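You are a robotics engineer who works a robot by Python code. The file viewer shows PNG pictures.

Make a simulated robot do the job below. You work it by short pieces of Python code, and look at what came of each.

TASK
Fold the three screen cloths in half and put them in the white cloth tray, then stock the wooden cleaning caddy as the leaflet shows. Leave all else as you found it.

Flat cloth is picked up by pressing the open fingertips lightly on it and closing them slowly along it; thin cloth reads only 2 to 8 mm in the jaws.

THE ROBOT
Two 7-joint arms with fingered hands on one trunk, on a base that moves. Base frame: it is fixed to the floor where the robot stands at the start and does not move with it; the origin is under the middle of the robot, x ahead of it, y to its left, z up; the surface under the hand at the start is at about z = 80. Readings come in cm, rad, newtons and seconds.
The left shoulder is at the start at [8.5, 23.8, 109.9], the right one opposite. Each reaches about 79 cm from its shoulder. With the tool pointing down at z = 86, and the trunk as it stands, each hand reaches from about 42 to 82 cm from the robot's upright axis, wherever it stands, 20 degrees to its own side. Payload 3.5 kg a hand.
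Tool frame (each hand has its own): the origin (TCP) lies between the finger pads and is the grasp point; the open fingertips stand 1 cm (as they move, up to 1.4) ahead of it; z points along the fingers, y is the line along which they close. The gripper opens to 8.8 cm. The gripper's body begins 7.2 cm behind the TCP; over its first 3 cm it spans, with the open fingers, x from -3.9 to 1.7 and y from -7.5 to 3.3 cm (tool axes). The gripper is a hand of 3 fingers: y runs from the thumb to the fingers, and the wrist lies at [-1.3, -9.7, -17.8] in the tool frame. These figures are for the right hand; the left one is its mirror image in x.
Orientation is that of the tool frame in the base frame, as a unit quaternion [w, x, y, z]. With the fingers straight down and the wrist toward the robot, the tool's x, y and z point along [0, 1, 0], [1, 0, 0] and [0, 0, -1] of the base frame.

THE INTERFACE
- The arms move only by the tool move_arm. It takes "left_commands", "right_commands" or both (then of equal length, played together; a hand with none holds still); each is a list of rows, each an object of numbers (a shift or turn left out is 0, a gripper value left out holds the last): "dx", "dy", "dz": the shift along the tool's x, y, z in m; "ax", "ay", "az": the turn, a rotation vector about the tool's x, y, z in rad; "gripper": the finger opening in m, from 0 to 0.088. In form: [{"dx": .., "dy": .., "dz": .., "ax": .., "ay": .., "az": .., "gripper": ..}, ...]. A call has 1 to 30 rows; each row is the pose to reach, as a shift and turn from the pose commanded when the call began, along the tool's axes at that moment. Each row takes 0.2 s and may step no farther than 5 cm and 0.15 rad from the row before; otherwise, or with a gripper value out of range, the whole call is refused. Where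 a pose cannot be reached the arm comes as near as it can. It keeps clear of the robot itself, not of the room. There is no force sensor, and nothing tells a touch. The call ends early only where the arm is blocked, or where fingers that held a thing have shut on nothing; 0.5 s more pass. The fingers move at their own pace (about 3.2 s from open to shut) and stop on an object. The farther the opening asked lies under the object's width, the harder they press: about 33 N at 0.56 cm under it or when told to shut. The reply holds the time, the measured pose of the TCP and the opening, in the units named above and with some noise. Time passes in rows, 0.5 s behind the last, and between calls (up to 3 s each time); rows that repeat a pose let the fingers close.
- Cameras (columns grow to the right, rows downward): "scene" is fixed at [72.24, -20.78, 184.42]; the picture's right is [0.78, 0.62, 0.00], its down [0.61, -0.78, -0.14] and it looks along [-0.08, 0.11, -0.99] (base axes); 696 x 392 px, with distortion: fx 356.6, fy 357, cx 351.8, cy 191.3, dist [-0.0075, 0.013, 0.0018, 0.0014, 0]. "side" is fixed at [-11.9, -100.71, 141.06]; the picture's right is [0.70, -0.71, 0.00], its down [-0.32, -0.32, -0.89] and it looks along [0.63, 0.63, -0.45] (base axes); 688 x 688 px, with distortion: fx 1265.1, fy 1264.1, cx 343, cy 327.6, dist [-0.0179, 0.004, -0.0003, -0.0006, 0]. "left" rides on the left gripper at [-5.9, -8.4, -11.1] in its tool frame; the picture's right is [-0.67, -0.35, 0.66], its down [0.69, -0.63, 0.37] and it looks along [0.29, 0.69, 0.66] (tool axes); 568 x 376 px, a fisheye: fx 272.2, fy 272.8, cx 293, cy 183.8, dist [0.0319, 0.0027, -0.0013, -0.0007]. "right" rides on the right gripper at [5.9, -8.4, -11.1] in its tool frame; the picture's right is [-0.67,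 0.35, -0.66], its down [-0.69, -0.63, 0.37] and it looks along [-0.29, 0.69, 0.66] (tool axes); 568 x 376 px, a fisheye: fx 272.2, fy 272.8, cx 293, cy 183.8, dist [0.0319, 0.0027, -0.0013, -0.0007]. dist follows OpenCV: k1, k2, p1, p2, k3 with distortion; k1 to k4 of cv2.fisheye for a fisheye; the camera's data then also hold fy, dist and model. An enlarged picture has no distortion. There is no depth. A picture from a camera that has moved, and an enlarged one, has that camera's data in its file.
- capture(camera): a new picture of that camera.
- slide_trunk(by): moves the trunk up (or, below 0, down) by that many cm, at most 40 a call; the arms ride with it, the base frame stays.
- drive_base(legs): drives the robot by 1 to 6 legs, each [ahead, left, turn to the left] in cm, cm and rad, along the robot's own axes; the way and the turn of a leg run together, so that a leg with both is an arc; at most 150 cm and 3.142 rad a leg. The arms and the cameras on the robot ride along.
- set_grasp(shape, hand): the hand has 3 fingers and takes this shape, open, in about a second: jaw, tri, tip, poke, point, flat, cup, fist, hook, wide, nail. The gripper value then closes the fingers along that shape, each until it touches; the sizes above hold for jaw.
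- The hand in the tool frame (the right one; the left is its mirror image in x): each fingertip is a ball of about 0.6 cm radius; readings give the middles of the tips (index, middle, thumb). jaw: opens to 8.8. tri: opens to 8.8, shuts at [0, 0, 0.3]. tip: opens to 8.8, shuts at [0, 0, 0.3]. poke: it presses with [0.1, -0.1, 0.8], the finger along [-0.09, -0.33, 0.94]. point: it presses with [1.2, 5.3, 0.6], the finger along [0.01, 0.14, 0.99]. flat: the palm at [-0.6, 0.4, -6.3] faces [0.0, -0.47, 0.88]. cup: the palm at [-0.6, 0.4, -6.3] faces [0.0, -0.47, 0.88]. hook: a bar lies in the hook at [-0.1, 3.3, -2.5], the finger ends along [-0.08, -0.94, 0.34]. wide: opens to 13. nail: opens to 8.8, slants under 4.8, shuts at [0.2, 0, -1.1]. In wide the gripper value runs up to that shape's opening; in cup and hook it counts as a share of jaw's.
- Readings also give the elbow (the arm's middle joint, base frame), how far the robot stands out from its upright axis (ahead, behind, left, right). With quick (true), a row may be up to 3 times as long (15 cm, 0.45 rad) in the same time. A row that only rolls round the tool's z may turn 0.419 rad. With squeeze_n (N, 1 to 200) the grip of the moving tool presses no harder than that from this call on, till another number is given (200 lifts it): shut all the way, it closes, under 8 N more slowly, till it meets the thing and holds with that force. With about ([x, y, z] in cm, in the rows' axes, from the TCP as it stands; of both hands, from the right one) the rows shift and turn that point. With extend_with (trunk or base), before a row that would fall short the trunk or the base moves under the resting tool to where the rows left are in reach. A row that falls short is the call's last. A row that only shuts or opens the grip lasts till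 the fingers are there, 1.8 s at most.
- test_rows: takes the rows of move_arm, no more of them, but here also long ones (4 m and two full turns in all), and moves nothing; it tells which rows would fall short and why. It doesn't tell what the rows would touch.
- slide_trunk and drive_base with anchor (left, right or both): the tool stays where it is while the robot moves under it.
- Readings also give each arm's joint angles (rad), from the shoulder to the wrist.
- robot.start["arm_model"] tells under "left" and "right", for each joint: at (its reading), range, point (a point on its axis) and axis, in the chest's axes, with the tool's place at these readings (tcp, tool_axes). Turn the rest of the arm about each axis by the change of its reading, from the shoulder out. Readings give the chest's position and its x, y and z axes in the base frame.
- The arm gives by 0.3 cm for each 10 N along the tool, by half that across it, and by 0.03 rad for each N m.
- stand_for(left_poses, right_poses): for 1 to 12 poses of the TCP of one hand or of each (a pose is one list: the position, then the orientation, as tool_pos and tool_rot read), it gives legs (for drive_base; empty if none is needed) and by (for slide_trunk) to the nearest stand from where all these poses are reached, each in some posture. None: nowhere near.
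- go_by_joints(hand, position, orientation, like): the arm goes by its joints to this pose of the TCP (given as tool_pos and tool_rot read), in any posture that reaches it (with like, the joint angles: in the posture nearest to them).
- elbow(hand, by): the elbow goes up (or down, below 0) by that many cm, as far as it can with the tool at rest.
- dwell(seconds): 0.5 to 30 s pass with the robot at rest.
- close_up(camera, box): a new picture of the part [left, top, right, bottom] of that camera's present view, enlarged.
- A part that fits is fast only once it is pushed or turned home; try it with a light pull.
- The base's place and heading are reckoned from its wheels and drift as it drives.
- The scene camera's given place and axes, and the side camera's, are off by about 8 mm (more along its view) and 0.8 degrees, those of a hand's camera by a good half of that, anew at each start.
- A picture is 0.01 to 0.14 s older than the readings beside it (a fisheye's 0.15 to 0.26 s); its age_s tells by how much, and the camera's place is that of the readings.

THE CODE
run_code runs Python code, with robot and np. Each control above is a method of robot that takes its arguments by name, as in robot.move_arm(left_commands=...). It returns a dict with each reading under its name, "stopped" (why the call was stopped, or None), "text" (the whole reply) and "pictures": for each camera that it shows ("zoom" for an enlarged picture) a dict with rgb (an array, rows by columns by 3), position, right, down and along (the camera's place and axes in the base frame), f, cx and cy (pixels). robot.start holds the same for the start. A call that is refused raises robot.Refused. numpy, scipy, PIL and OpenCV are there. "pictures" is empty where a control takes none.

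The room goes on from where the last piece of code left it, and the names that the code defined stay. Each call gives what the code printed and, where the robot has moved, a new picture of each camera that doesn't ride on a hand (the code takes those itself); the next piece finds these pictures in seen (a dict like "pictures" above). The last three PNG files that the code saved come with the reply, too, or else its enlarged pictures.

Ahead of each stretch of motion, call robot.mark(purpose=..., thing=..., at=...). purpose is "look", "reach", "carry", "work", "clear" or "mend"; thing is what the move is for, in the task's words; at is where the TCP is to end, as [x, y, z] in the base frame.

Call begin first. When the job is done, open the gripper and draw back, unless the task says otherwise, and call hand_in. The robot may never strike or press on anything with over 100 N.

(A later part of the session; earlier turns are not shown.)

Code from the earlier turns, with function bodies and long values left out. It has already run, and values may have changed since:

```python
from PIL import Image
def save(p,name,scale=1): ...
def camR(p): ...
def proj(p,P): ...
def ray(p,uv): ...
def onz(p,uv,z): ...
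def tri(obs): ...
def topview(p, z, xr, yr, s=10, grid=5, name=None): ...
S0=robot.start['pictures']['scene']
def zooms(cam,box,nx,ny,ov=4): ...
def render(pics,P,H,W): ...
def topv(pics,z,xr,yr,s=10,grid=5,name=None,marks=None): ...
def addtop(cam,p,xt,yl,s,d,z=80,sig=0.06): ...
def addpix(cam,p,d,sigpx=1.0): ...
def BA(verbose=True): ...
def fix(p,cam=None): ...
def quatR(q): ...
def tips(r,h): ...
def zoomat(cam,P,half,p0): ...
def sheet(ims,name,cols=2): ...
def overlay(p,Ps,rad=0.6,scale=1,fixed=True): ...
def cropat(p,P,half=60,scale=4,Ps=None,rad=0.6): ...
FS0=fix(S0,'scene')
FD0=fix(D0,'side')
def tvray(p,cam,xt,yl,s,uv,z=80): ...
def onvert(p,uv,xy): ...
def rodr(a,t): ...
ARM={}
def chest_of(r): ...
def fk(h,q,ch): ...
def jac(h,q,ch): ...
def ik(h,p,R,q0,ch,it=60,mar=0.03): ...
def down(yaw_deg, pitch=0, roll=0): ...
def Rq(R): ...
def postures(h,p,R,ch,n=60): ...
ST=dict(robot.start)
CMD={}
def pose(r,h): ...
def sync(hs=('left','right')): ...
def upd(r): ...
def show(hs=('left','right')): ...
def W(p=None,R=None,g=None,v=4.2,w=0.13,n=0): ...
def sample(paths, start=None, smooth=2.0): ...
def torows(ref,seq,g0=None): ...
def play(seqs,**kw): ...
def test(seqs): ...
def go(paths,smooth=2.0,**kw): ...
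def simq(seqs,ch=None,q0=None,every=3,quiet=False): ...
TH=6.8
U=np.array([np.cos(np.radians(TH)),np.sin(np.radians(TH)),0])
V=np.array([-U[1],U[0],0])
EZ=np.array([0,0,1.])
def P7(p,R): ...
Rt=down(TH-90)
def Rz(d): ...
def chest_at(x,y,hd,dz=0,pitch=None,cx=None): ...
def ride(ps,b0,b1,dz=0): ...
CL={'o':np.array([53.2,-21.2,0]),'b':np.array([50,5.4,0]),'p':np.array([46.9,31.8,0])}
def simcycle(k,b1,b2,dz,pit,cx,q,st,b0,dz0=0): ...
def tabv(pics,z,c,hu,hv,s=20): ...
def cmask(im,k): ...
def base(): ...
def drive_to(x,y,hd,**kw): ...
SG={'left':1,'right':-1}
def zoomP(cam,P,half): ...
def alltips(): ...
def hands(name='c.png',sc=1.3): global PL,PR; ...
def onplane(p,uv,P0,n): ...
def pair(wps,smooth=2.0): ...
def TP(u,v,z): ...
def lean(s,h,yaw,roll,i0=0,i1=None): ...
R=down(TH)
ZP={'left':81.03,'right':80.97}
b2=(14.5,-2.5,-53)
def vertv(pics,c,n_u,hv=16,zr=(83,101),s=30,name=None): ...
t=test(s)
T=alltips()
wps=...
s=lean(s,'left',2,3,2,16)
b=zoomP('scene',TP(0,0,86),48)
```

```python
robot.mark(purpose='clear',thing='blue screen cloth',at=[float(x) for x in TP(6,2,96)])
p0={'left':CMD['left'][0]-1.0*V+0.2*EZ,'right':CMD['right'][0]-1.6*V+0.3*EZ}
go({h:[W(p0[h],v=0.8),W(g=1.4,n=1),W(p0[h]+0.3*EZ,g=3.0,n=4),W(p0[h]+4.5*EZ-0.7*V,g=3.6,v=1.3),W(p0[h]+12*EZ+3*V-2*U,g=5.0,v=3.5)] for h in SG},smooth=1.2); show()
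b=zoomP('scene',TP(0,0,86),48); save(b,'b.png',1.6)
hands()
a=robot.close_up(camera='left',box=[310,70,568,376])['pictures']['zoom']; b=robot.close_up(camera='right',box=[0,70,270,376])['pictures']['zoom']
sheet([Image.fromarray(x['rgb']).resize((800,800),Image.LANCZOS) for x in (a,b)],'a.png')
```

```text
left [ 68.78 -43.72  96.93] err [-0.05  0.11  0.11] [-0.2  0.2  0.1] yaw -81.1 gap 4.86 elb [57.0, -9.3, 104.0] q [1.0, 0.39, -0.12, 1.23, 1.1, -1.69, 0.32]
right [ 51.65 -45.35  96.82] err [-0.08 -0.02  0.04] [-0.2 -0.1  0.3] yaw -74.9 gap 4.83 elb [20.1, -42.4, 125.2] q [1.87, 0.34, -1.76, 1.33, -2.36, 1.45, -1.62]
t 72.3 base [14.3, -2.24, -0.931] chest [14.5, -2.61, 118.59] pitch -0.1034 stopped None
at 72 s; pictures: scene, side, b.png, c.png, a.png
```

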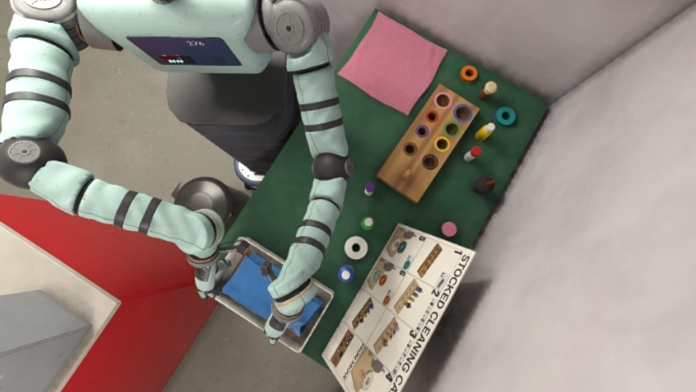

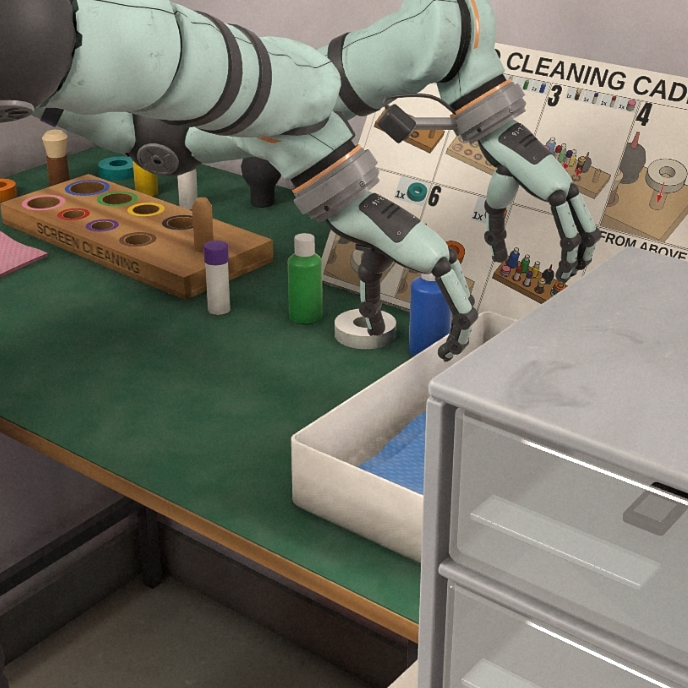

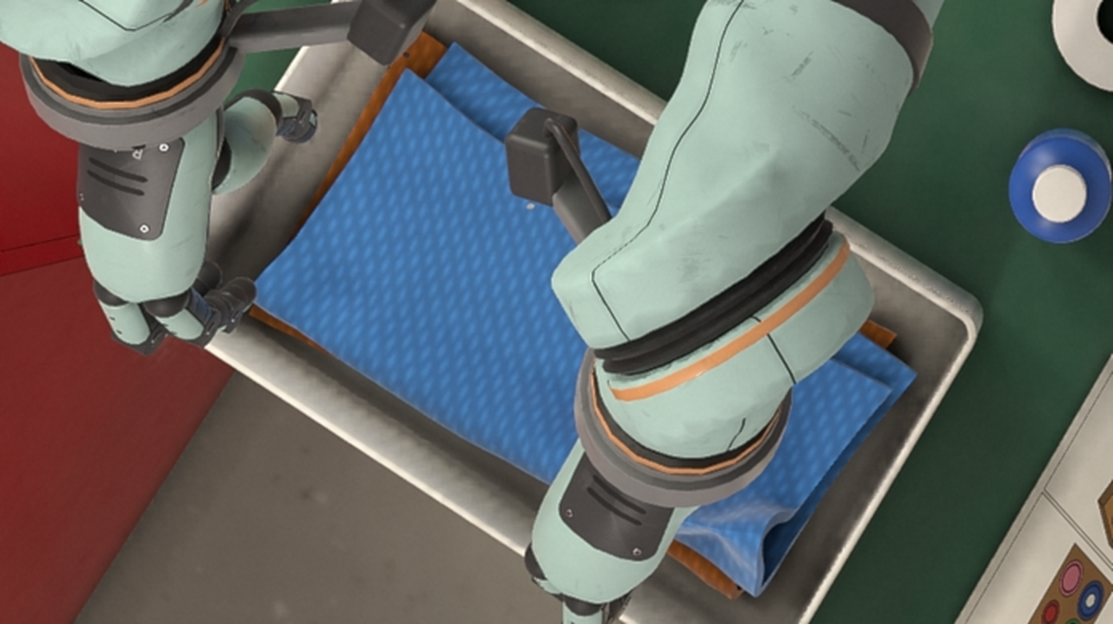

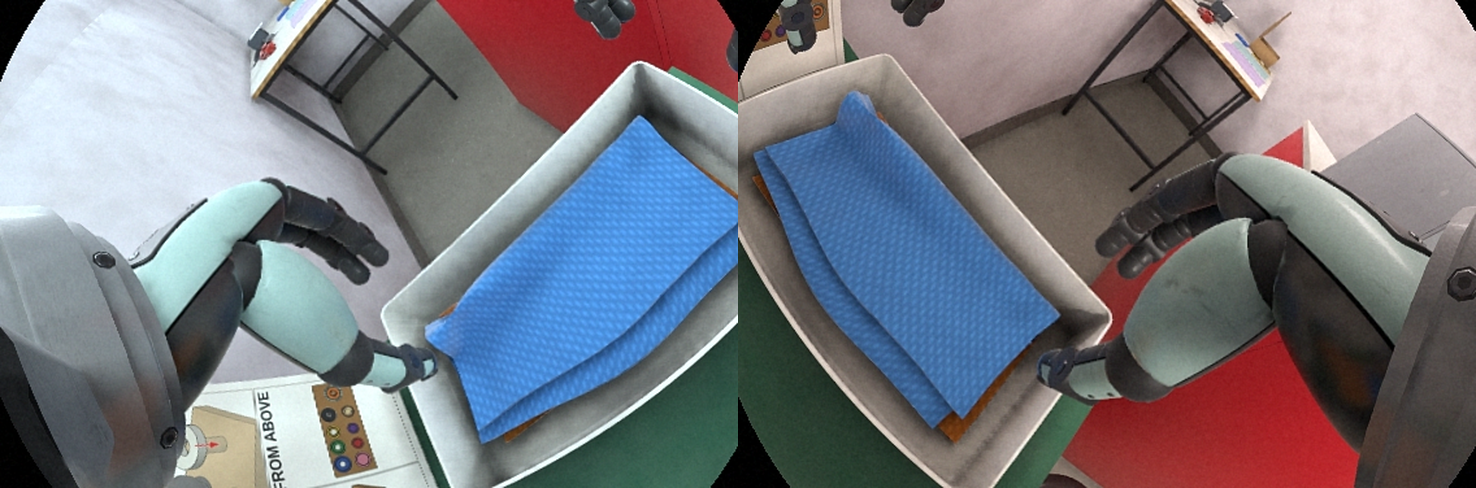

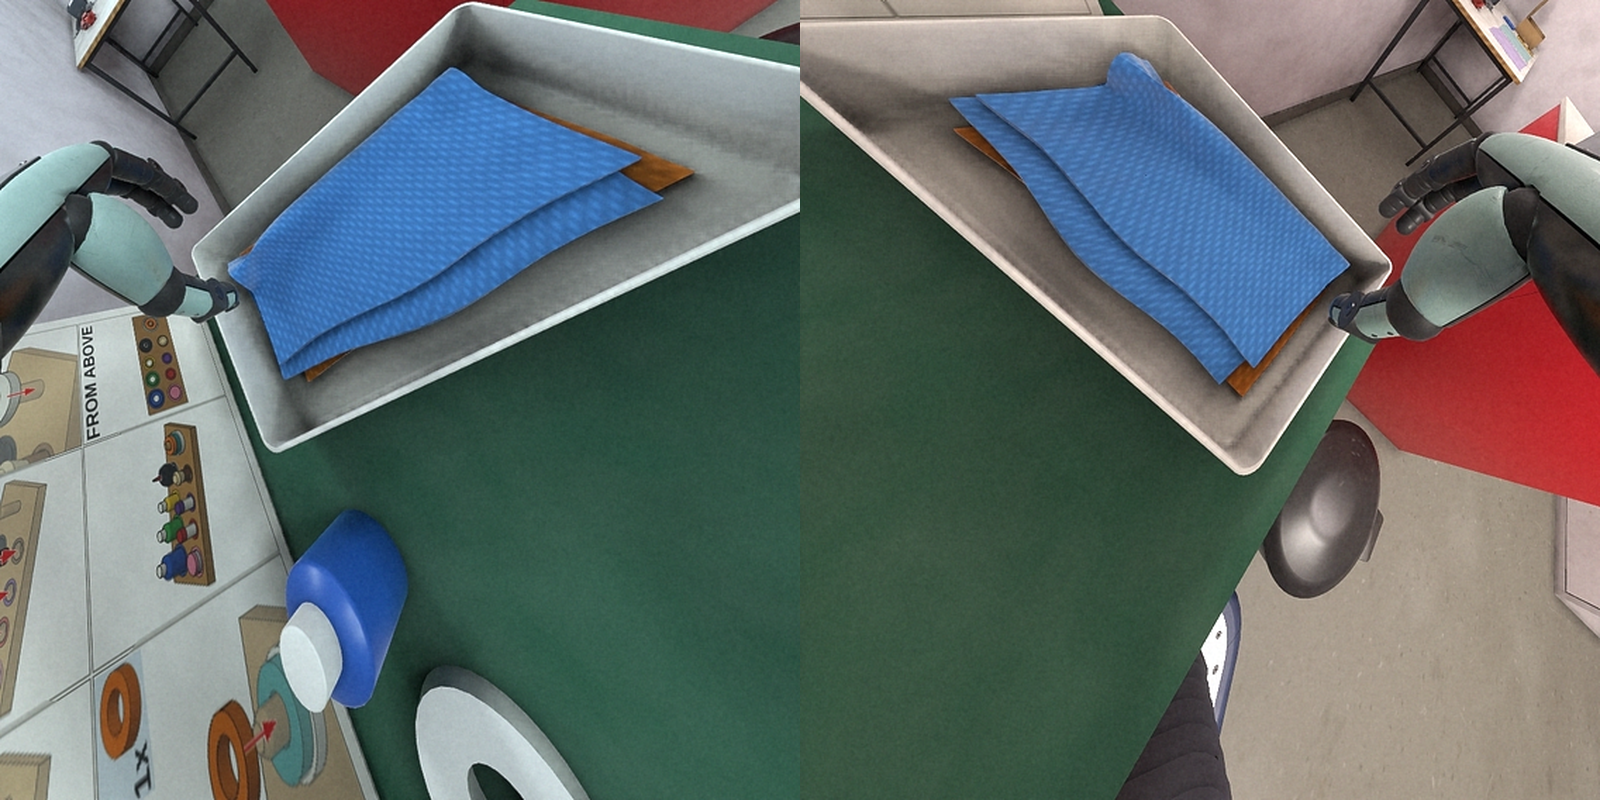

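```python
def hline(p,uv):
    v=ray(p,uv); return p['position'][:2],v[:2]/np.linalg.norm(v[:2])
o1,d1=hline(FS0,(620,57)); o2,d2=hline(FD0,(107,70))
t=np.linalg.solve(np.c_[d1,-d2],o2-o1); CORNER=np.r_[o1+t[0]*d1,0]; print('corner',CORNER)
print('table far-left corner',onz(FS0,tvray(S0,'scene',100,52,20,(55,124)),80.3))
WV=CORNER@V; WU=CORNER@U; print(WV,WU,'wall y at x=0,20,40:',[(WV-V[0]*x)/V[1] for x in (0,20,40)])
cp=CL['p']-0.2*V
PP={'left':cp+8.0*V+(0.35-0.35)*U,'right':cp-9.0*V+(0.15-0.35)*U}
sync()
for b1 in [(0,0,12),(0,0,18),(2,-1,15),(-2,2,15),(4,0,20)]:
    pre={h:ride((PP[h]+90*EZ,R),b1,base()) for h in SG}
    s=sample({h:[W(pre[h][0],pre[h][1],7.0)] for h in SG}); q=simq(s,quiet=True)
    ch=chest_of(ST); ch=ride(ch,base(),b1); print(b1,{h:pre[h][0].round(0) for h in SG})
    for h in SG:
        qq=q[h]; lo,hi=ARM[h]['rng'].T
        for z in (90,85,81,86,91,97):
            qq,e,pts=ik(h,PP[h]+z*EZ,R,qq,ch)
            if z in(90,81,97): print('  ',h,z,'elb',pts[3].round(0),'wall gap elb %.1f wrist %.1f sh %.1f'%(WV-pts[3]@V,WV-pts[5]@V,WV-pts[1]@V),qq.round(2),'%.3f'%e)
```

```text
corner [94.36091344 54.22983844  0.        ]
table far-left corner [92.39871957 50.67073245 80.3       ]
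42.675652474097795 100.11816043150796 wall y at x=0,20,40: [np.float64(42.97798073114847), np.float64(45.362836344759515), np.float64(47.74769195837056)]
(0, 0, 12) {'left': array([ 69., -28.,  90.]), 'right': array([ 55., -36.,  90.])}
   left 90 elb [11. 40. 95.] wall gap elb 4.6 wrist 7.6 sh 18.4 [ 0.47  0.48  0.01  1.81  1.02 -1.81  0.72] 0.000
   left 81 elb [ 8. 38. 93.] wall gap elb 5.9 wrist 7.6 sh 18.4 [ 0.38  0.43 -0.05  1.65  0.82 -1.46  0.53] 0.000
   left 97 elb [14. 40. 97.] wall gap elb 4.2 wrist 7.6 sh 18.4 [ 0.59  0.5   0.07  1.88  1.2  -2.1   0.88] 0.000
   right 90 elb [ 36.  -5. 120.] wall gap elb 52.5 wrist 27.1 sh 65.4 [ 1.8   0.09 -1.8   1.21 -2.41  1.35 -1.7 ] 0.000
   right 81 elb [ 35.  -4. 114.] wall gap elb 50.9 wrist 27.1 sh 65.5 [ 1.6  -0.05 -1.87  0.99 -2.49  1.23 -1.66] 0.000
   right 97 elb [ 37.  -6. 125.] wall gap elb 53.5 wrist 27.1 sh 65.3 [ 1.93  0.17 -1.73  1.29 -2.32  1.42 -1.78] 0.000
(0, 0, 18) {'left': array([ 66., -33.,  90.]), 'right': array([ 51., -40.,  90.])}
   left 90 elb [10. 39. 95.] wall gap elb 5.3 wrist 7.6 sh 18.2 [ 0.59  0.41 -0.08  1.71  0.98 -1.77  0.67] 0.000
   left 81 elb [ 8. 38. 93.] wall gap elb 6.3 wrist 7.6 sh 18.2 [ 0.49  0.38 -0.15  1.54  0.8  -1.43  0.5 ] 0.000
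   left 97 elb [13. 39. 97.] wall gap elb 5.1 wrist 7.6 sh 18.2 [ 0.7   0.42 -0.02  1.77  1.14 -2.05  0.82] 0.000
   right 90 elb [ 39.  -5. 122.] wall gap elb 52.2 wrist 27.1 sh 64.4 [ 1.79  0.22 -1.83  1.35 -2.44  1.39 -1.61] 0.000
   right 81 elb [ 38.  -4. 115.] wall gap elb 50.8 wrist 27.1 sh 64.5 [ 1.61  0.1  -1.9   1.15 -2.53  1.28 -1.55] 0.000
   right 97 elb [ 39.  -6. 126.] wall gap elb 53.3 wrist 27.1 sh 64.3 [ 1.92  0.31 -1.77  1.43 -2.35  1.45 -1.7 ] 0.000
(2, -1, 15) {'left': array([ 68., -28.,  90.]), 'right': array([ 53., -36.,  90.])}
   left 90 elb [11. 39. 94.] wall gap elb 5.3 wrist 7.6 sh 19.5 [ 0.48  0.47 -0.01  1.82  1.03 -1.81  0.69] 0.000
   left 81 elb [ 8. 37. 93.] wall gap elb 6.8 wrist 7.6 sh 19.5 [ 0.38  0.42 -0.07  1.66  0.83 -1.47  0.5 ] 0.000
   left 97 elb [14. 40. 97.] wall gap elb 4.8 wrist 7.6 sh 19.5 [ 0.6   0.49  0.05  1.89  1.22 -2.1   0.86] 0.000
   right 90 elb [ 39.  -5. 121.] wall gap elb 52.5 wrist 27.1 sh 66.1 [ 1.81  0.12 -1.81  1.29 -2.43  1.4  -1.63] 0.000
   right 81 elb [ 38.  -4. 114.] wall gap elb 51.1 wrist 27.1 sh 66.3 [ 1.62 -0.01 -1.89  1.09 -2.52  1.29 -1.57] 0.000
   right 97 elb [ 39.  -6. 126.] wall gap elb 53.5 wrist 27.1 sh 66.1 [ 1.94  0.2  -1.75  1.37 -2.34  1.47 -1.71] 0.000
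(-2, 2, 15) {'left': array([ 67., -33.,  90.]), 'right': array([ 52., -41.,  90.])}
   left 90 elb [10. 40. 95.] wall gap elb 4.0 wrist 7.6 sh 16.1 [ 0.59  0.41 -0.08  1.71  0.95 -1.78  0.72] 0.000
   left 81 elb [ 8. 39. 93.] wall gap elb 4.8 wrist 7.6 sh 16.1 [ 0.49  0.38 -0.16  1.54  0.77 -1.43  0.56] 0.000
   left 97 elb [13. 41. 97.] wall gap elb 4.0 wrist 7.6 sh 16.1 [ 0.7   0.41 -0.01  1.77  1.11 -2.06  0.86] 0.000
   right 90 elb [ 37.  -5. 121.] wall gap elb 52.1 wrist 27.1 sh 62.7 [ 1.78  0.23 -1.82  1.32 -2.43  1.34 -1.67] 0.000
   right 81 elb [ 35.  -4. 114.] wall gap elb 50.6 wrist 27.1 sh 62.8 [ 1.59  0.1  -1.88  1.11 -2.52  1.23 -1.61] 0.000
   right 97 elb [ 37.  -6. 126.] wall gap elb 53.2 wrist 27.1 sh 62.6 [ 1.91  0.31 -1.76  1.39 -2.34  1.4  -1.75] 0.000
(4, 0, 20) {'left': array([ 64., -31.,  90.]), 'right': array([ 49., -38.,  90.])}
   left 90 elb [11. 39. 94.] wall gap elb 5.3 wrist 7.6 sh 18.7 [ 0.51  0.41 -0.09  1.83  1.02 -1.83  0.7 ] 0.000
   left 81 elb [ 8. 37. 92.] wall gap elb 6.6 wrist 7.6 sh 18.7 [ 0.41  0.38 -0.15  1.67  0.82 -1.48  0.51] 0.000
   left 97 elb [14. 40. 96.] wall gap elb 4.9 wrist 7.6 sh 18.7 [ 0.64  0.42 -0.02  1.9   1.21 -2.13  0.87] 0.000
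   right 90 elb [ 43.  -4. 123.] wall gap elb 51.6 wrist 27.1 sh 64.5 [ 1.82  0.24 -1.84  1.51 -2.48  1.47 -1.49] 0.000
   right 81 elb [ 42.  -3. 116.] wall gap elb 50.2 wrist 27.1 sh 64.6 [ 1.64  0.12 -1.93  1.32 -2.58  1.37 -1.42] 0.000
   right 97 elb [ 43.  -5. 128.] wall gap elb 52.8 wrist 27.1 sh 64.4 [ 1.95  0.33 -1.78  1.58 -2.38  1.53 -1.58] 0.000
at 72 s; pictures: none, as the robot has not moved
```

```python
PP={'left':cp+7.7*V+(0.38-0.35)*U,'right':cp-9.4*V+(0.12-0.35)*U}
Rp=down(TH,0,6); b1=(3,0,18)
robot.mark(purpose='reach',thing='pink screen cloth',at=[float(x) for x in PP['left']+81.2*EZ])
pre={h:ride((PP[h]-3*V+90.5*EZ,Rp),b1,base()) for h in SG}; print({h:pre[h][0].round(1) for h in SG})
s=sample({h:[W(pre[h][0],pre[h][1],7.0,v=3.5)] for h in SG}); t=test(s); print(t[:200]); simq(s,every=2)
```

```text
{'left': array([ 62.5, -31.8,  90.5]), 'right': array([ 47. , -38.9,  90.5])}
every row is in reach
left fingertips at the last pose, as now bent (base frame): [[63.6, -34.8, 90.1], [64.8, -34.2, 90.3], [61.3, -29.0, 90.3]]
right fingertips at the last pose, as now bent (base f
left 0 [ 68. -43.  97.] elb [ 57.  -9. 103.] q [ 0.98  0.39 -0.13  1.25  1.09 -1.68  0.34] mar 0.79 
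left 2 [ 66. -39.  94.] elb [56. -5. 99.] q [ 0.8   0.4  -0.14  1.52  1.03 -1.78  0.54] mar 0.80 
left 4 [ 64. -34.  92.] elb [54. -1. 95.] q [ 0.62  0.39 -0.16  1.78  0.95 -1.88  0.73] mar 0.73 
left 6 [ 63. -32.  90.] elb [53.  1. 94.] q [ 0.53  0.38 -0.17  1.89  0.9  -1.92  0.8 ] mar 0.63 
right 0 [ 51. -45.  96.] elb [ 20. -43. 125.] q [ 1.86  0.34 -1.76  1.33 -2.37  1.44 -1.62] mar 0.50 
right 2 [ 50. -43.  94.] elb [ 19. -43. 124.] q [ 1.84  0.36 -1.78  1.47 -2.44  1.42 -1.52] mar 0.43 
right 4 [ 48. -40.  92.] elb [ 19. -44. 123.] q [ 1.81  0.38 -1.81  1.61 -2.53  1.4  -1.42] mar 0.33 
right 6 [ 47. -39.  90.] elb [ 19. -44. 123.] q [ 1.79  0.38 -1.83  1.66 -2.58  1.39 -1.38] mar 0.28
at 72 s; pictures: scene, side
```

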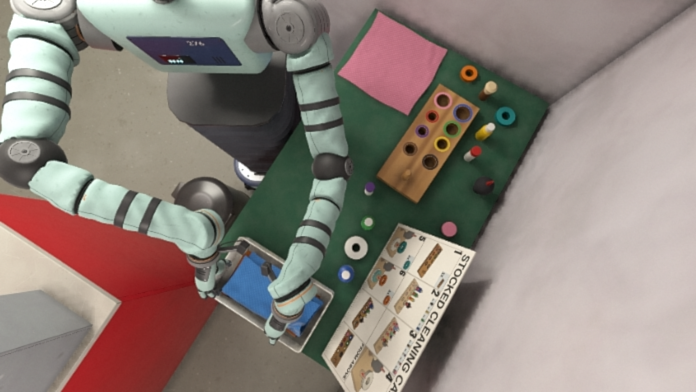

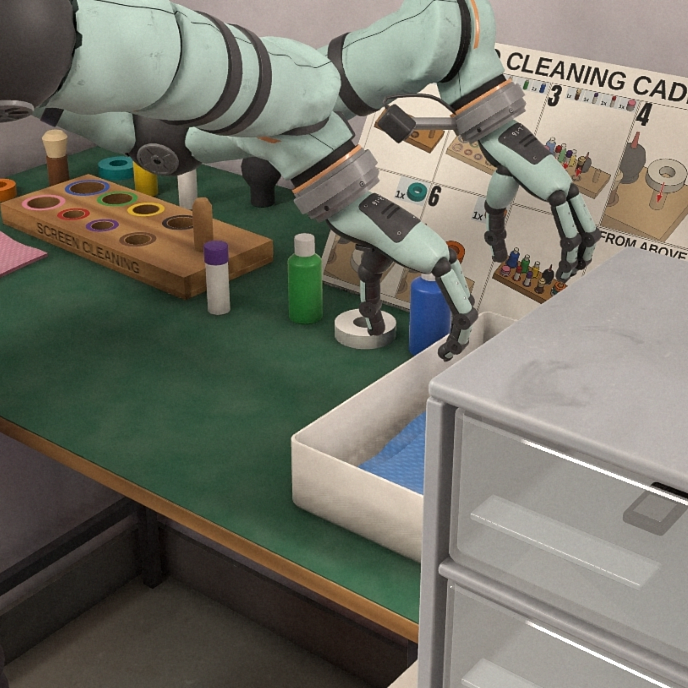

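```python
pre={h:ride((PP[h]-3*V+94*EZ,Rp),b1,base()) for h in SG}
s=sample({h:[W(pre[h][0],pre[h][1],7.0,v=3.2)] for h in SG}); play(s); show()
r=upd(robot.elbow(hand='left',by=-4)); show(['left']); print(r['text'][:200])
ch=ride(chest_of(ST),base(),b1); qq=np.array(ST['left_joint angles'])
for P in (PP['left']-3*V+94*EZ,PP['left']+88*EZ,PP['left']+81*EZ,PP['left']+89*EZ,PP['left']+97*EZ):
    qq,e,pts=ik('left',P,Rp,qq,ch); print(P.round(0),'elb',pts[3].round(0),'wall gap elb %.1f wrist %.1f'%(WV-pts[3]@V,WV-pts[5]@V),qq.round(2),'%.3f'%e)
```

```text
left [ 62.67 -31.81  93.9 ] err [ 0.12 -0.06 -0.1 ] [ 0.  -0.2 -0.2] yaw -64.8 gap 6.85 elb [53.2, -0.5, 94.9] q [0.59, 0.36, -0.12, 1.93, 0.99, -2.08, 0.86]
right [ 47.01 -38.8   93.99] err [ 0.01  0.07 -0.01] [ 0.3  0.2 -0.3] yaw -64.9 gap 6.91 elb [18.2, -44.0, 125.7] q [1.87, 0.42, -1.8, 1.71, -2.51, 1.42, -1.42]
t 74.8 base [14.29, -2.24, -0.931] chest [14.43, -2.51, 118.64] pitch -0.102 stopped None
left [ 62.59 -31.86  94.01] err [ 0.04 -0.11  0.01] [-0.  -0.1 -0.4] yaw -64.9 gap 6.85 elb [48.2, -3.6, 93.1] q [0.58, 0.15, 0.04, 1.93, 0.86, -2.15, 0.68]
t 75.6 base [14.3, -2.24, -0.931] chest [14.37, -2.58, 118.58] pitch -0.1027 stopped None
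time_s: 75.6
left_tool_pos: [62.59, -31.86, 94.01]
left_tool_rot: [-0.011, 0.975, 0.217, 0.052]
left_finger_gap: 6.85
left_shape: jaw
left_fingertips: [[-0.42, 3.98, 0.35], [0.88, 4.01, 0.31], [0.01, 
[46. 36. 94.] elb [15. 32. 93.] wall gap elb 12.9 wrist 12.7 [ 0.58  0.15  0.04  1.92  0.86 -2.14  0.68] 0.000
[46. 39. 88.] elb [11. 34. 92.] wall gap elb 10.1 wrist 9.8 [ 0.47  0.25  0.01  1.82  0.78 -1.84  0.54] 0.000
[46. 39. 81.] elb [ 9. 34. 91.] wall gap elb 9.9 wrist 9.7 [ 0.39  0.26 -0.07  1.68  0.65 -1.54  0.44] 0.000
[46. 39. 89.] elb [12. 34. 92.] wall gap elb 10.2 wrist 9.7 [ 0.49  0.24  0.02  1.83  0.8  -1.88  0.55] 0.000
[46. 39. 97.] elb [16. 34. 95.] wall gap elb 11.2 wrist 9.7 [ 0.65  0.2   0.12  1.92  0.99 -2.26  0.71] 0.000
at 76 s; pictures: scene, side
```

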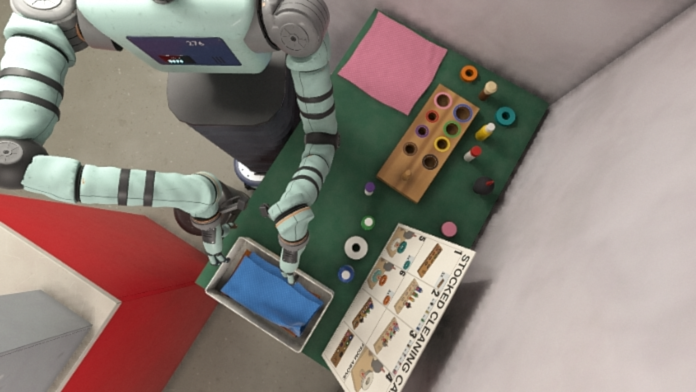

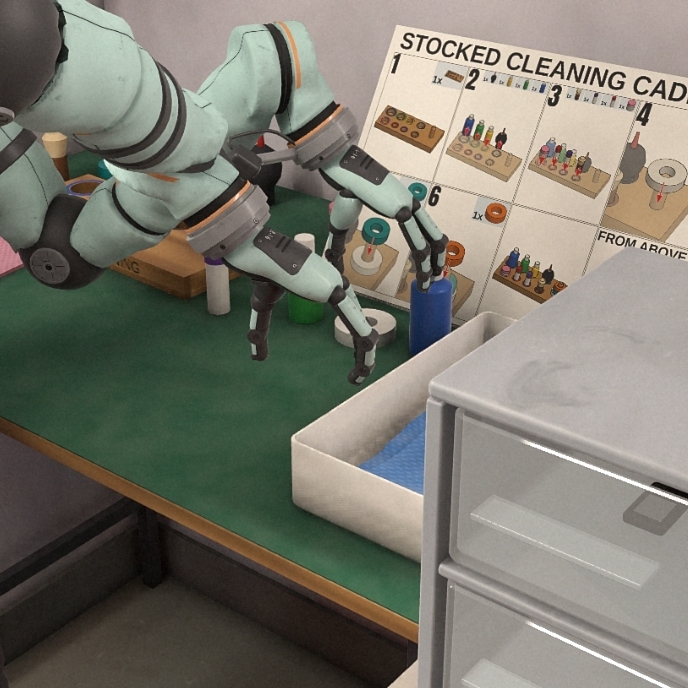

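```python
drive_to(*b1); show()
T=alltips(); b=zoomP('scene',T.mean(0)-6*U+4*EZ,50); overlay(b,T,scale=2).save('b.png')
hands()
```

```text
left [45.58 37.41 93.97] err [0. 0. 0.] [0. 0. 0.] yaw 7.9 gap 6.85 elb [14.3, 32.1, 93.1] q [0.58, 0.15, 0.04, 1.93, 0.86, -2.15, 0.68]
right [47.59 20.41 94.01] err [0. 0. 0.] [0. 0. 0.] yaw 7.7 gap 6.91 elb [43.9, -8.6, 125.7] q [1.87, 0.42, -1.8, 1.71, -2.51, 1.42, -1.42]
t 79.3 base [2.91, 0.26, 0.339] chest [3.28, 0.05, 118.57] pitch -0.1029 stopped None
at 79 s; pictures: scene, side, b.png, c.png
```

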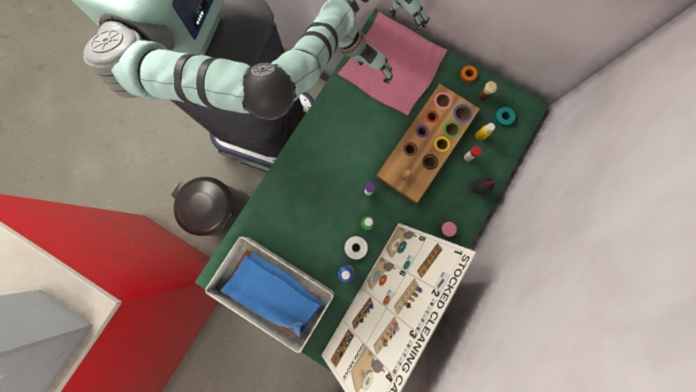

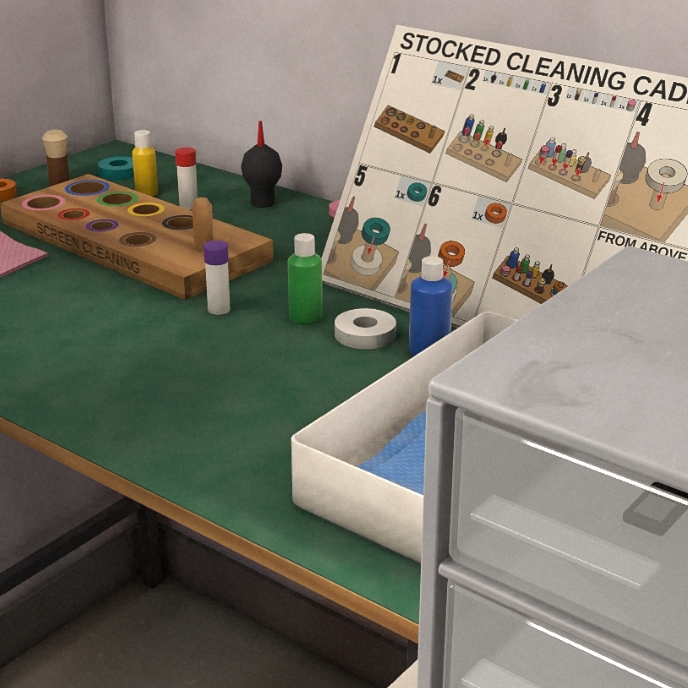

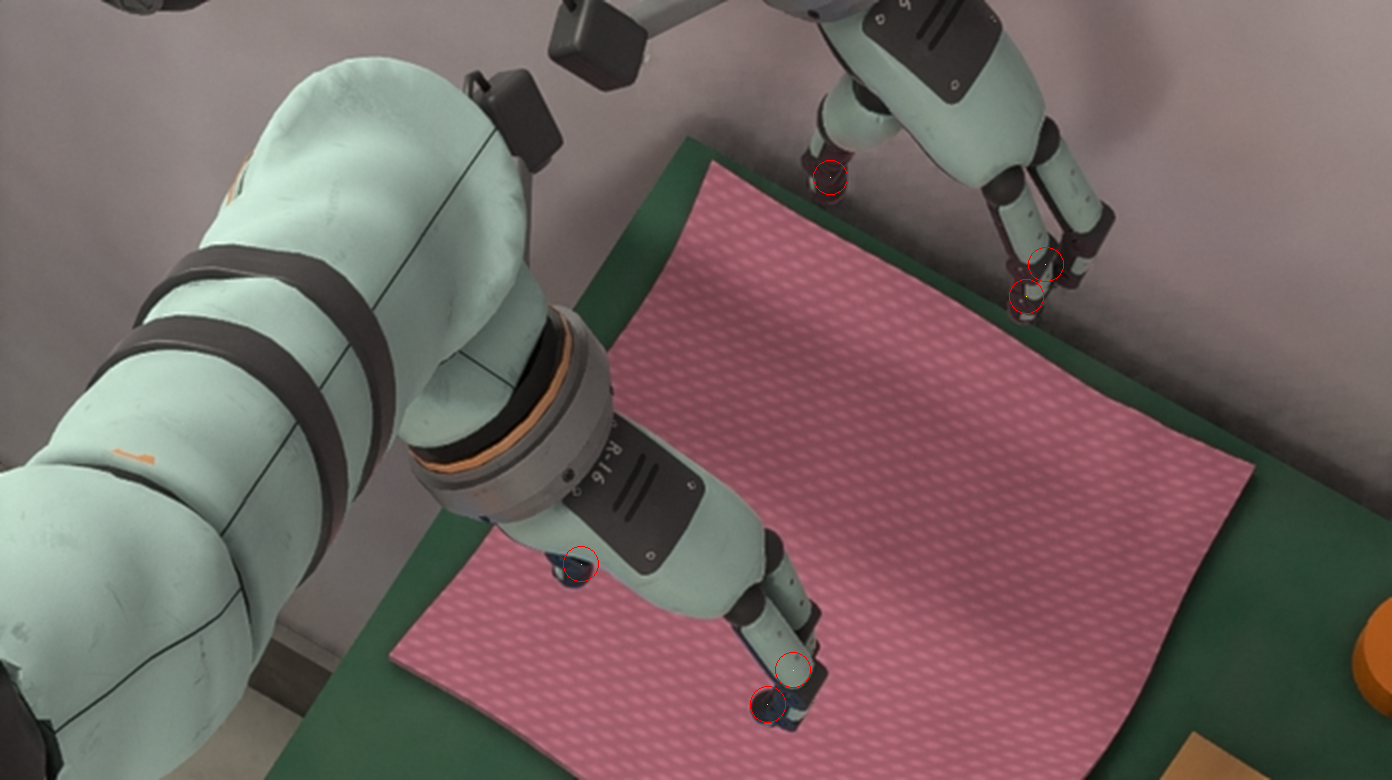

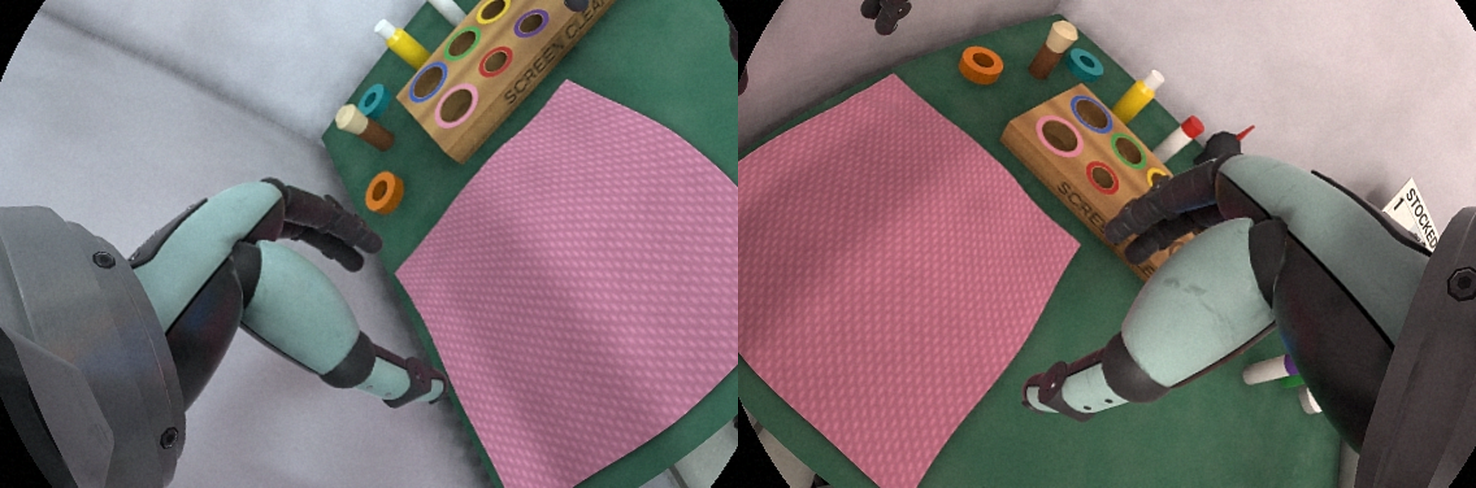

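```python
ZD2=zooms('side',[0,100,480,370],4,2); ZLp=zooms('left',[230,0,480,230],2,2); ZRp=zooms('right',[100,0,420,200],3,2)
ZS2=zooms('scene',[320,40,540,300],2,4)
go({h:[W(PP[h]+86*EZ,Rp,v=3),W(PP[h]+82.3*EZ,v=2.4),W(PP[h]+(ZP[h]+0.02)*EZ,v=0.6)] for h in SG},smooth=1.3); show()
T=alltips(); b=zoomP('scene',T.mean(0)-6*U+4*EZ,50); overlay(b,T,scale=2).save('b.png')
```

```text
left [46.   39.22 81.25] err [-0.04 -0.03  0.2 ] [-0.1 -0.4  0.2] yaw 7.0 gap 6.88 elb [8.7, 34.5, 91.4] q [0.41, 0.27, -0.1, 1.68, 0.66, -1.53, 0.46]
right [47.77 22.23 81.22] err [-0.04 -0.01  0.23] [-0.1 -0.3  0.1] yaw 6.9 gap 6.91 elb [42.1, -4.5, 116.5] q [1.65, 0.18, -1.95, 1.4, -2.63, 1.27, -1.27]
t 81.2 base [2.91, 0.26, 0.337] chest [3.09, -0.01, 118.54] pitch -0.1014 stopped None
at 81 s; pictures: scene, side, b.png
```

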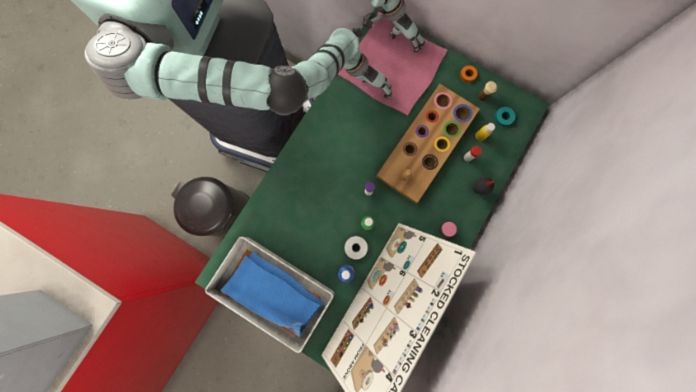

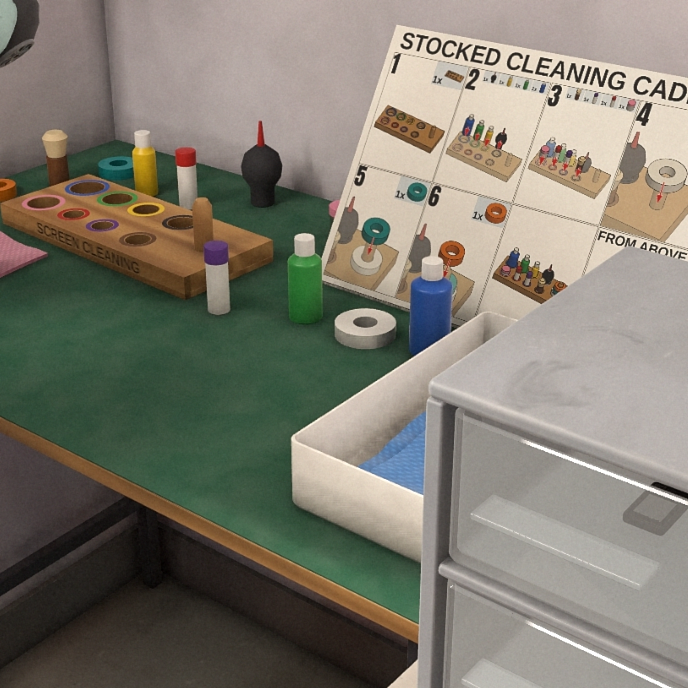

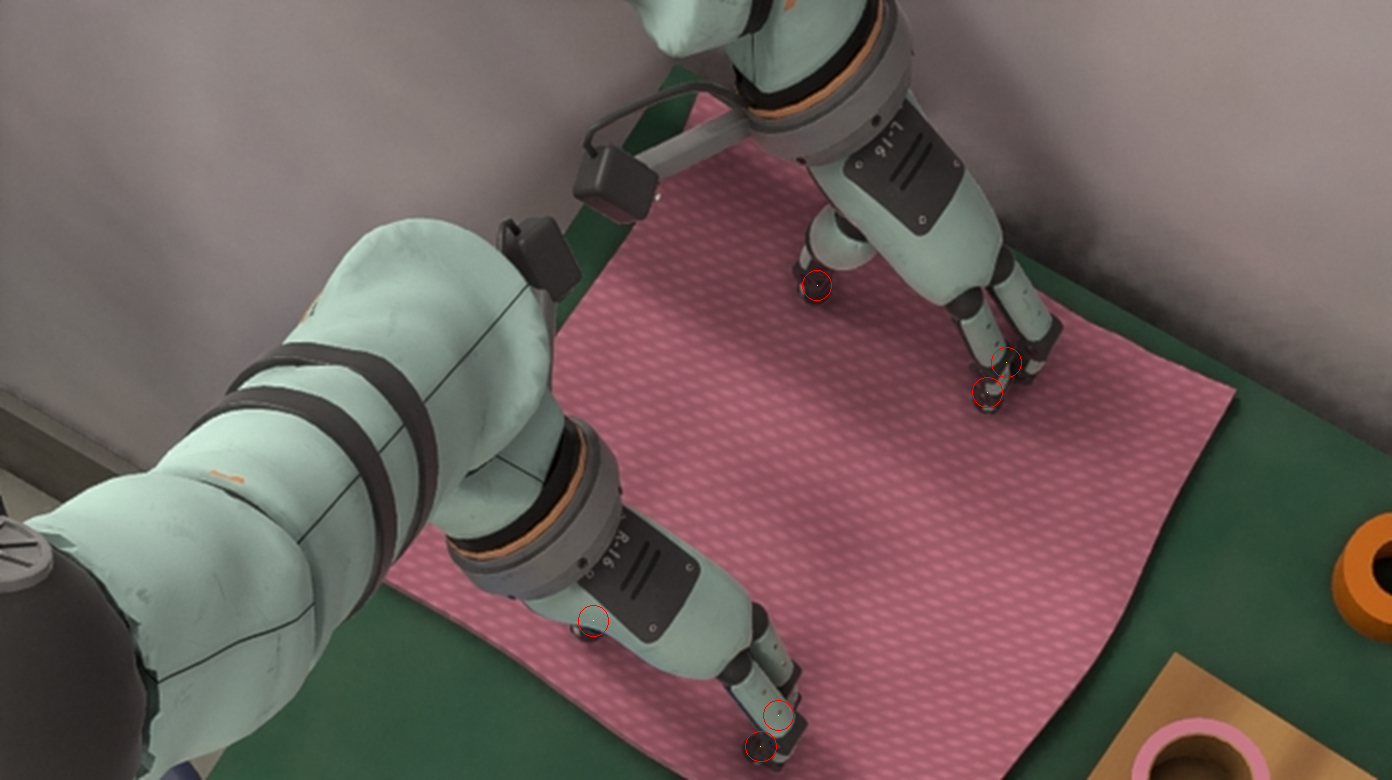

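```python
robot.mark(purpose='work',thing='fold the pink screen cloth',at=[float(x) for x in PP['left']+97*EZ-3*V])
go({h:[W(g=0,n=16),W(n=1)] for h in SG},smooth=0); show()
if min(ST['left_finger_gap'],ST['right_finger_gap'])>0.3:
    go({h:[W(CMD[h][0]+2.5*EZ,v=1.0),W(CMD[h][0]+11*EZ,v=2.4),W(CMD[h][0]+17*EZ-3*V,v=2.4)] for h in SG}); show()
T=alltips()
b=zoomP('scene',T.mean(0)-5*EZ,45); save(b,'b.png',1.5)
hands()
```

```text
left [46.06 39.2  81.21] err [ 0.02 -0.05  0.16] [-0.2 -0.3  0.2] yaw 7.0 gap 0.93 elb [8.7, 34.4, 91.4] q [0.41, 0.27, -0.1, 1.68, 0.66, -1.54, 0.46]
right [47.95 22.14 81.21] err [ 0.14 -0.1   0.22] [-0.1 -0.3  0. ] yaw 6.8 gap 0.93 elb [42.2, -4.6, 116.6] q [1.65, 0.18, -1.95, 1.4, -2.63, 1.27, -1.27]
t 88.9 base [2.91, 0.26, 0.337] chest [3.22, 0.0, 118.52] pitch -0.1026 stopped None
left [46.36 36.31 98.08] err [-0.04  0.04  0.03] [-0.2 -0.1  0.2] yaw 7.0 gap 0.9 elb [16.6, 33.9, 95.3] q [0.68, 0.21, 0.0, 1.94, 1.03, -2.32, 0.87]
right [48.12 19.29 98.  ] err [-0.04  0.03  0.01] [-0.1  0.   0.1] yaw 6.9 gap 0.74 elb [43.3, -9.8, 129.8] q [1.99, 0.48, -1.83, 1.77, -2.4, 1.39, -1.41]
t 91.7 base [2.91, 0.26, 0.337] chest [3.26, 0.09, 118.59] pitch -0.1027 stopped None
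at 92 s; pictures: scene, side, b.png, c.png
```

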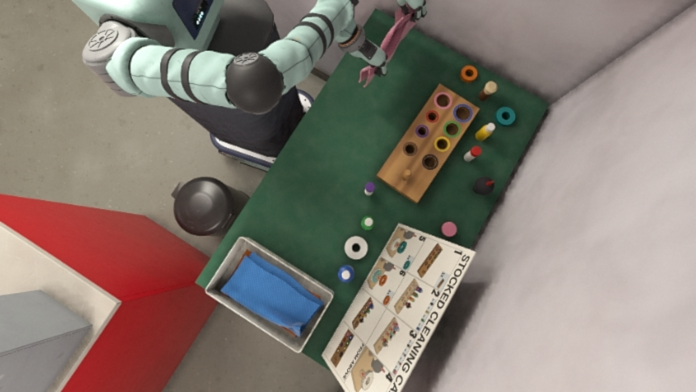

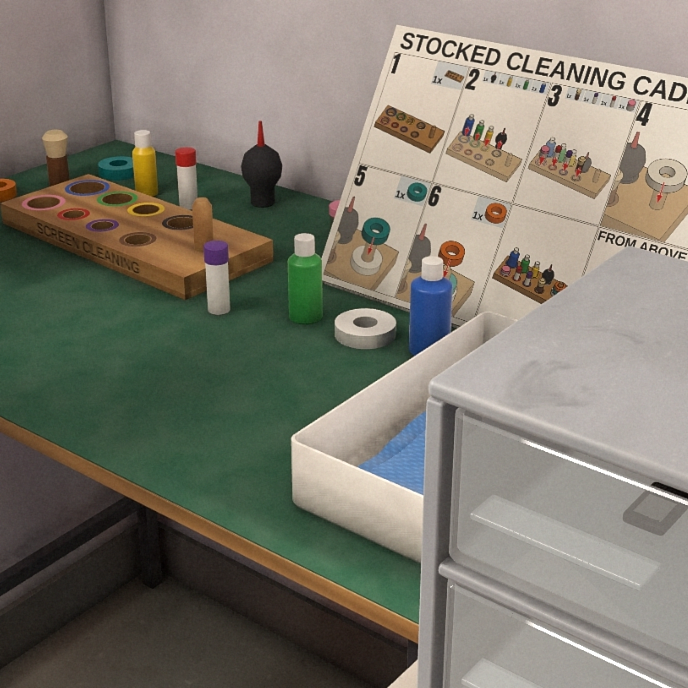

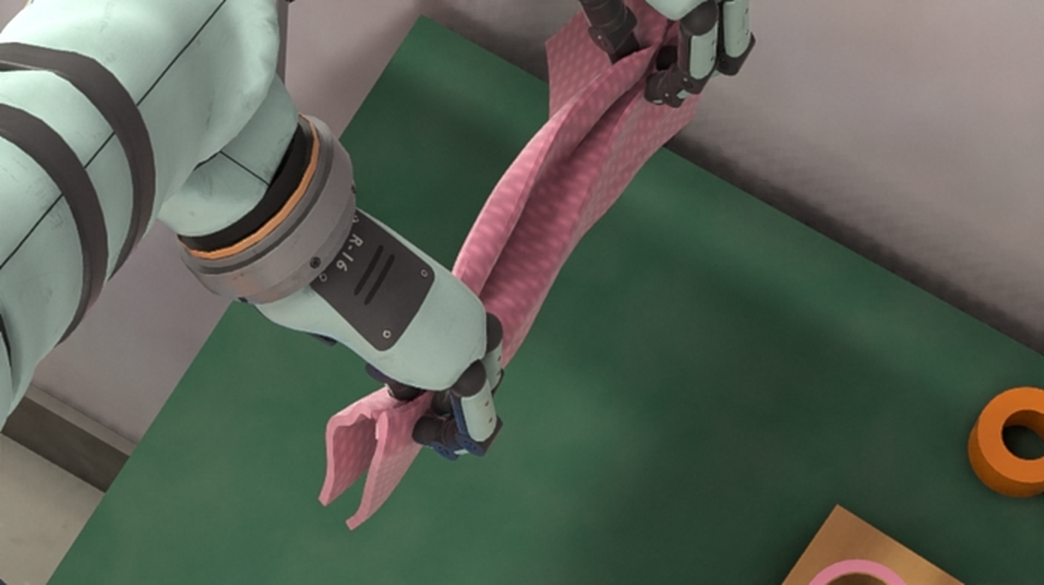

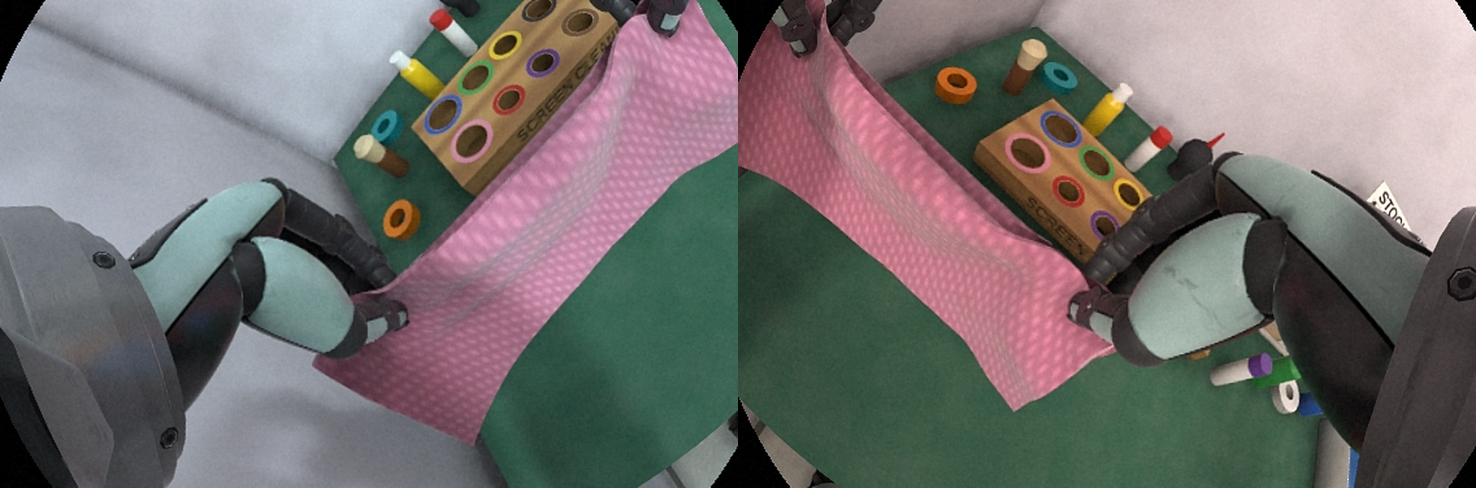

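```python
robot.mark(purpose='carry',thing='pink screen cloth to the white cloth tray',at=[float(x) for x in TP(8,-4,86)])
go({h:[W(CMD[h][0]+3.6*EZ-1.0*V,v=2.2)] for h in SG},smooth=1)
drive_to(14.5,-2.5,-53); show()
T=alltips(); b=zoomP('scene',T.mean(0),45); overlay(b,T,scale=1.6).save('b.png')
a=zoomP('side',T.mean(0)-4*EZ,170); overlay(a,T,scale=1.3).save('a.png')
```

```text
left [ 62.14 -31.82 101.65] err [0. 0. 0.] [0. 0. 0.] yaw -63.4 gap 0.77 elb [51.8, -6.1, 97.1] q [0.77, 0.21, 0.0, 1.96, 1.18, -2.51, 1.04]
right [ 46.77 -39.17 101.57] err [0. 0. 0.] [0. 0. 0.] yaw -63.5 gap 0.42 elb [17.0, -44.2, 132.2] q [2.05, 0.56, -1.8, 1.82, -2.33, 1.41, -1.47]
t 101.4 base [13.83, -2.74, -0.891] chest [14.46, -2.91, 118.56] pitch -0.103 stopped stopped in leg 1: the robot was blocked (the scanner: something stands in the base's way); the commanded pose is now the measured one
at 101 s; pictures: scene, side, b.png, a.png
```

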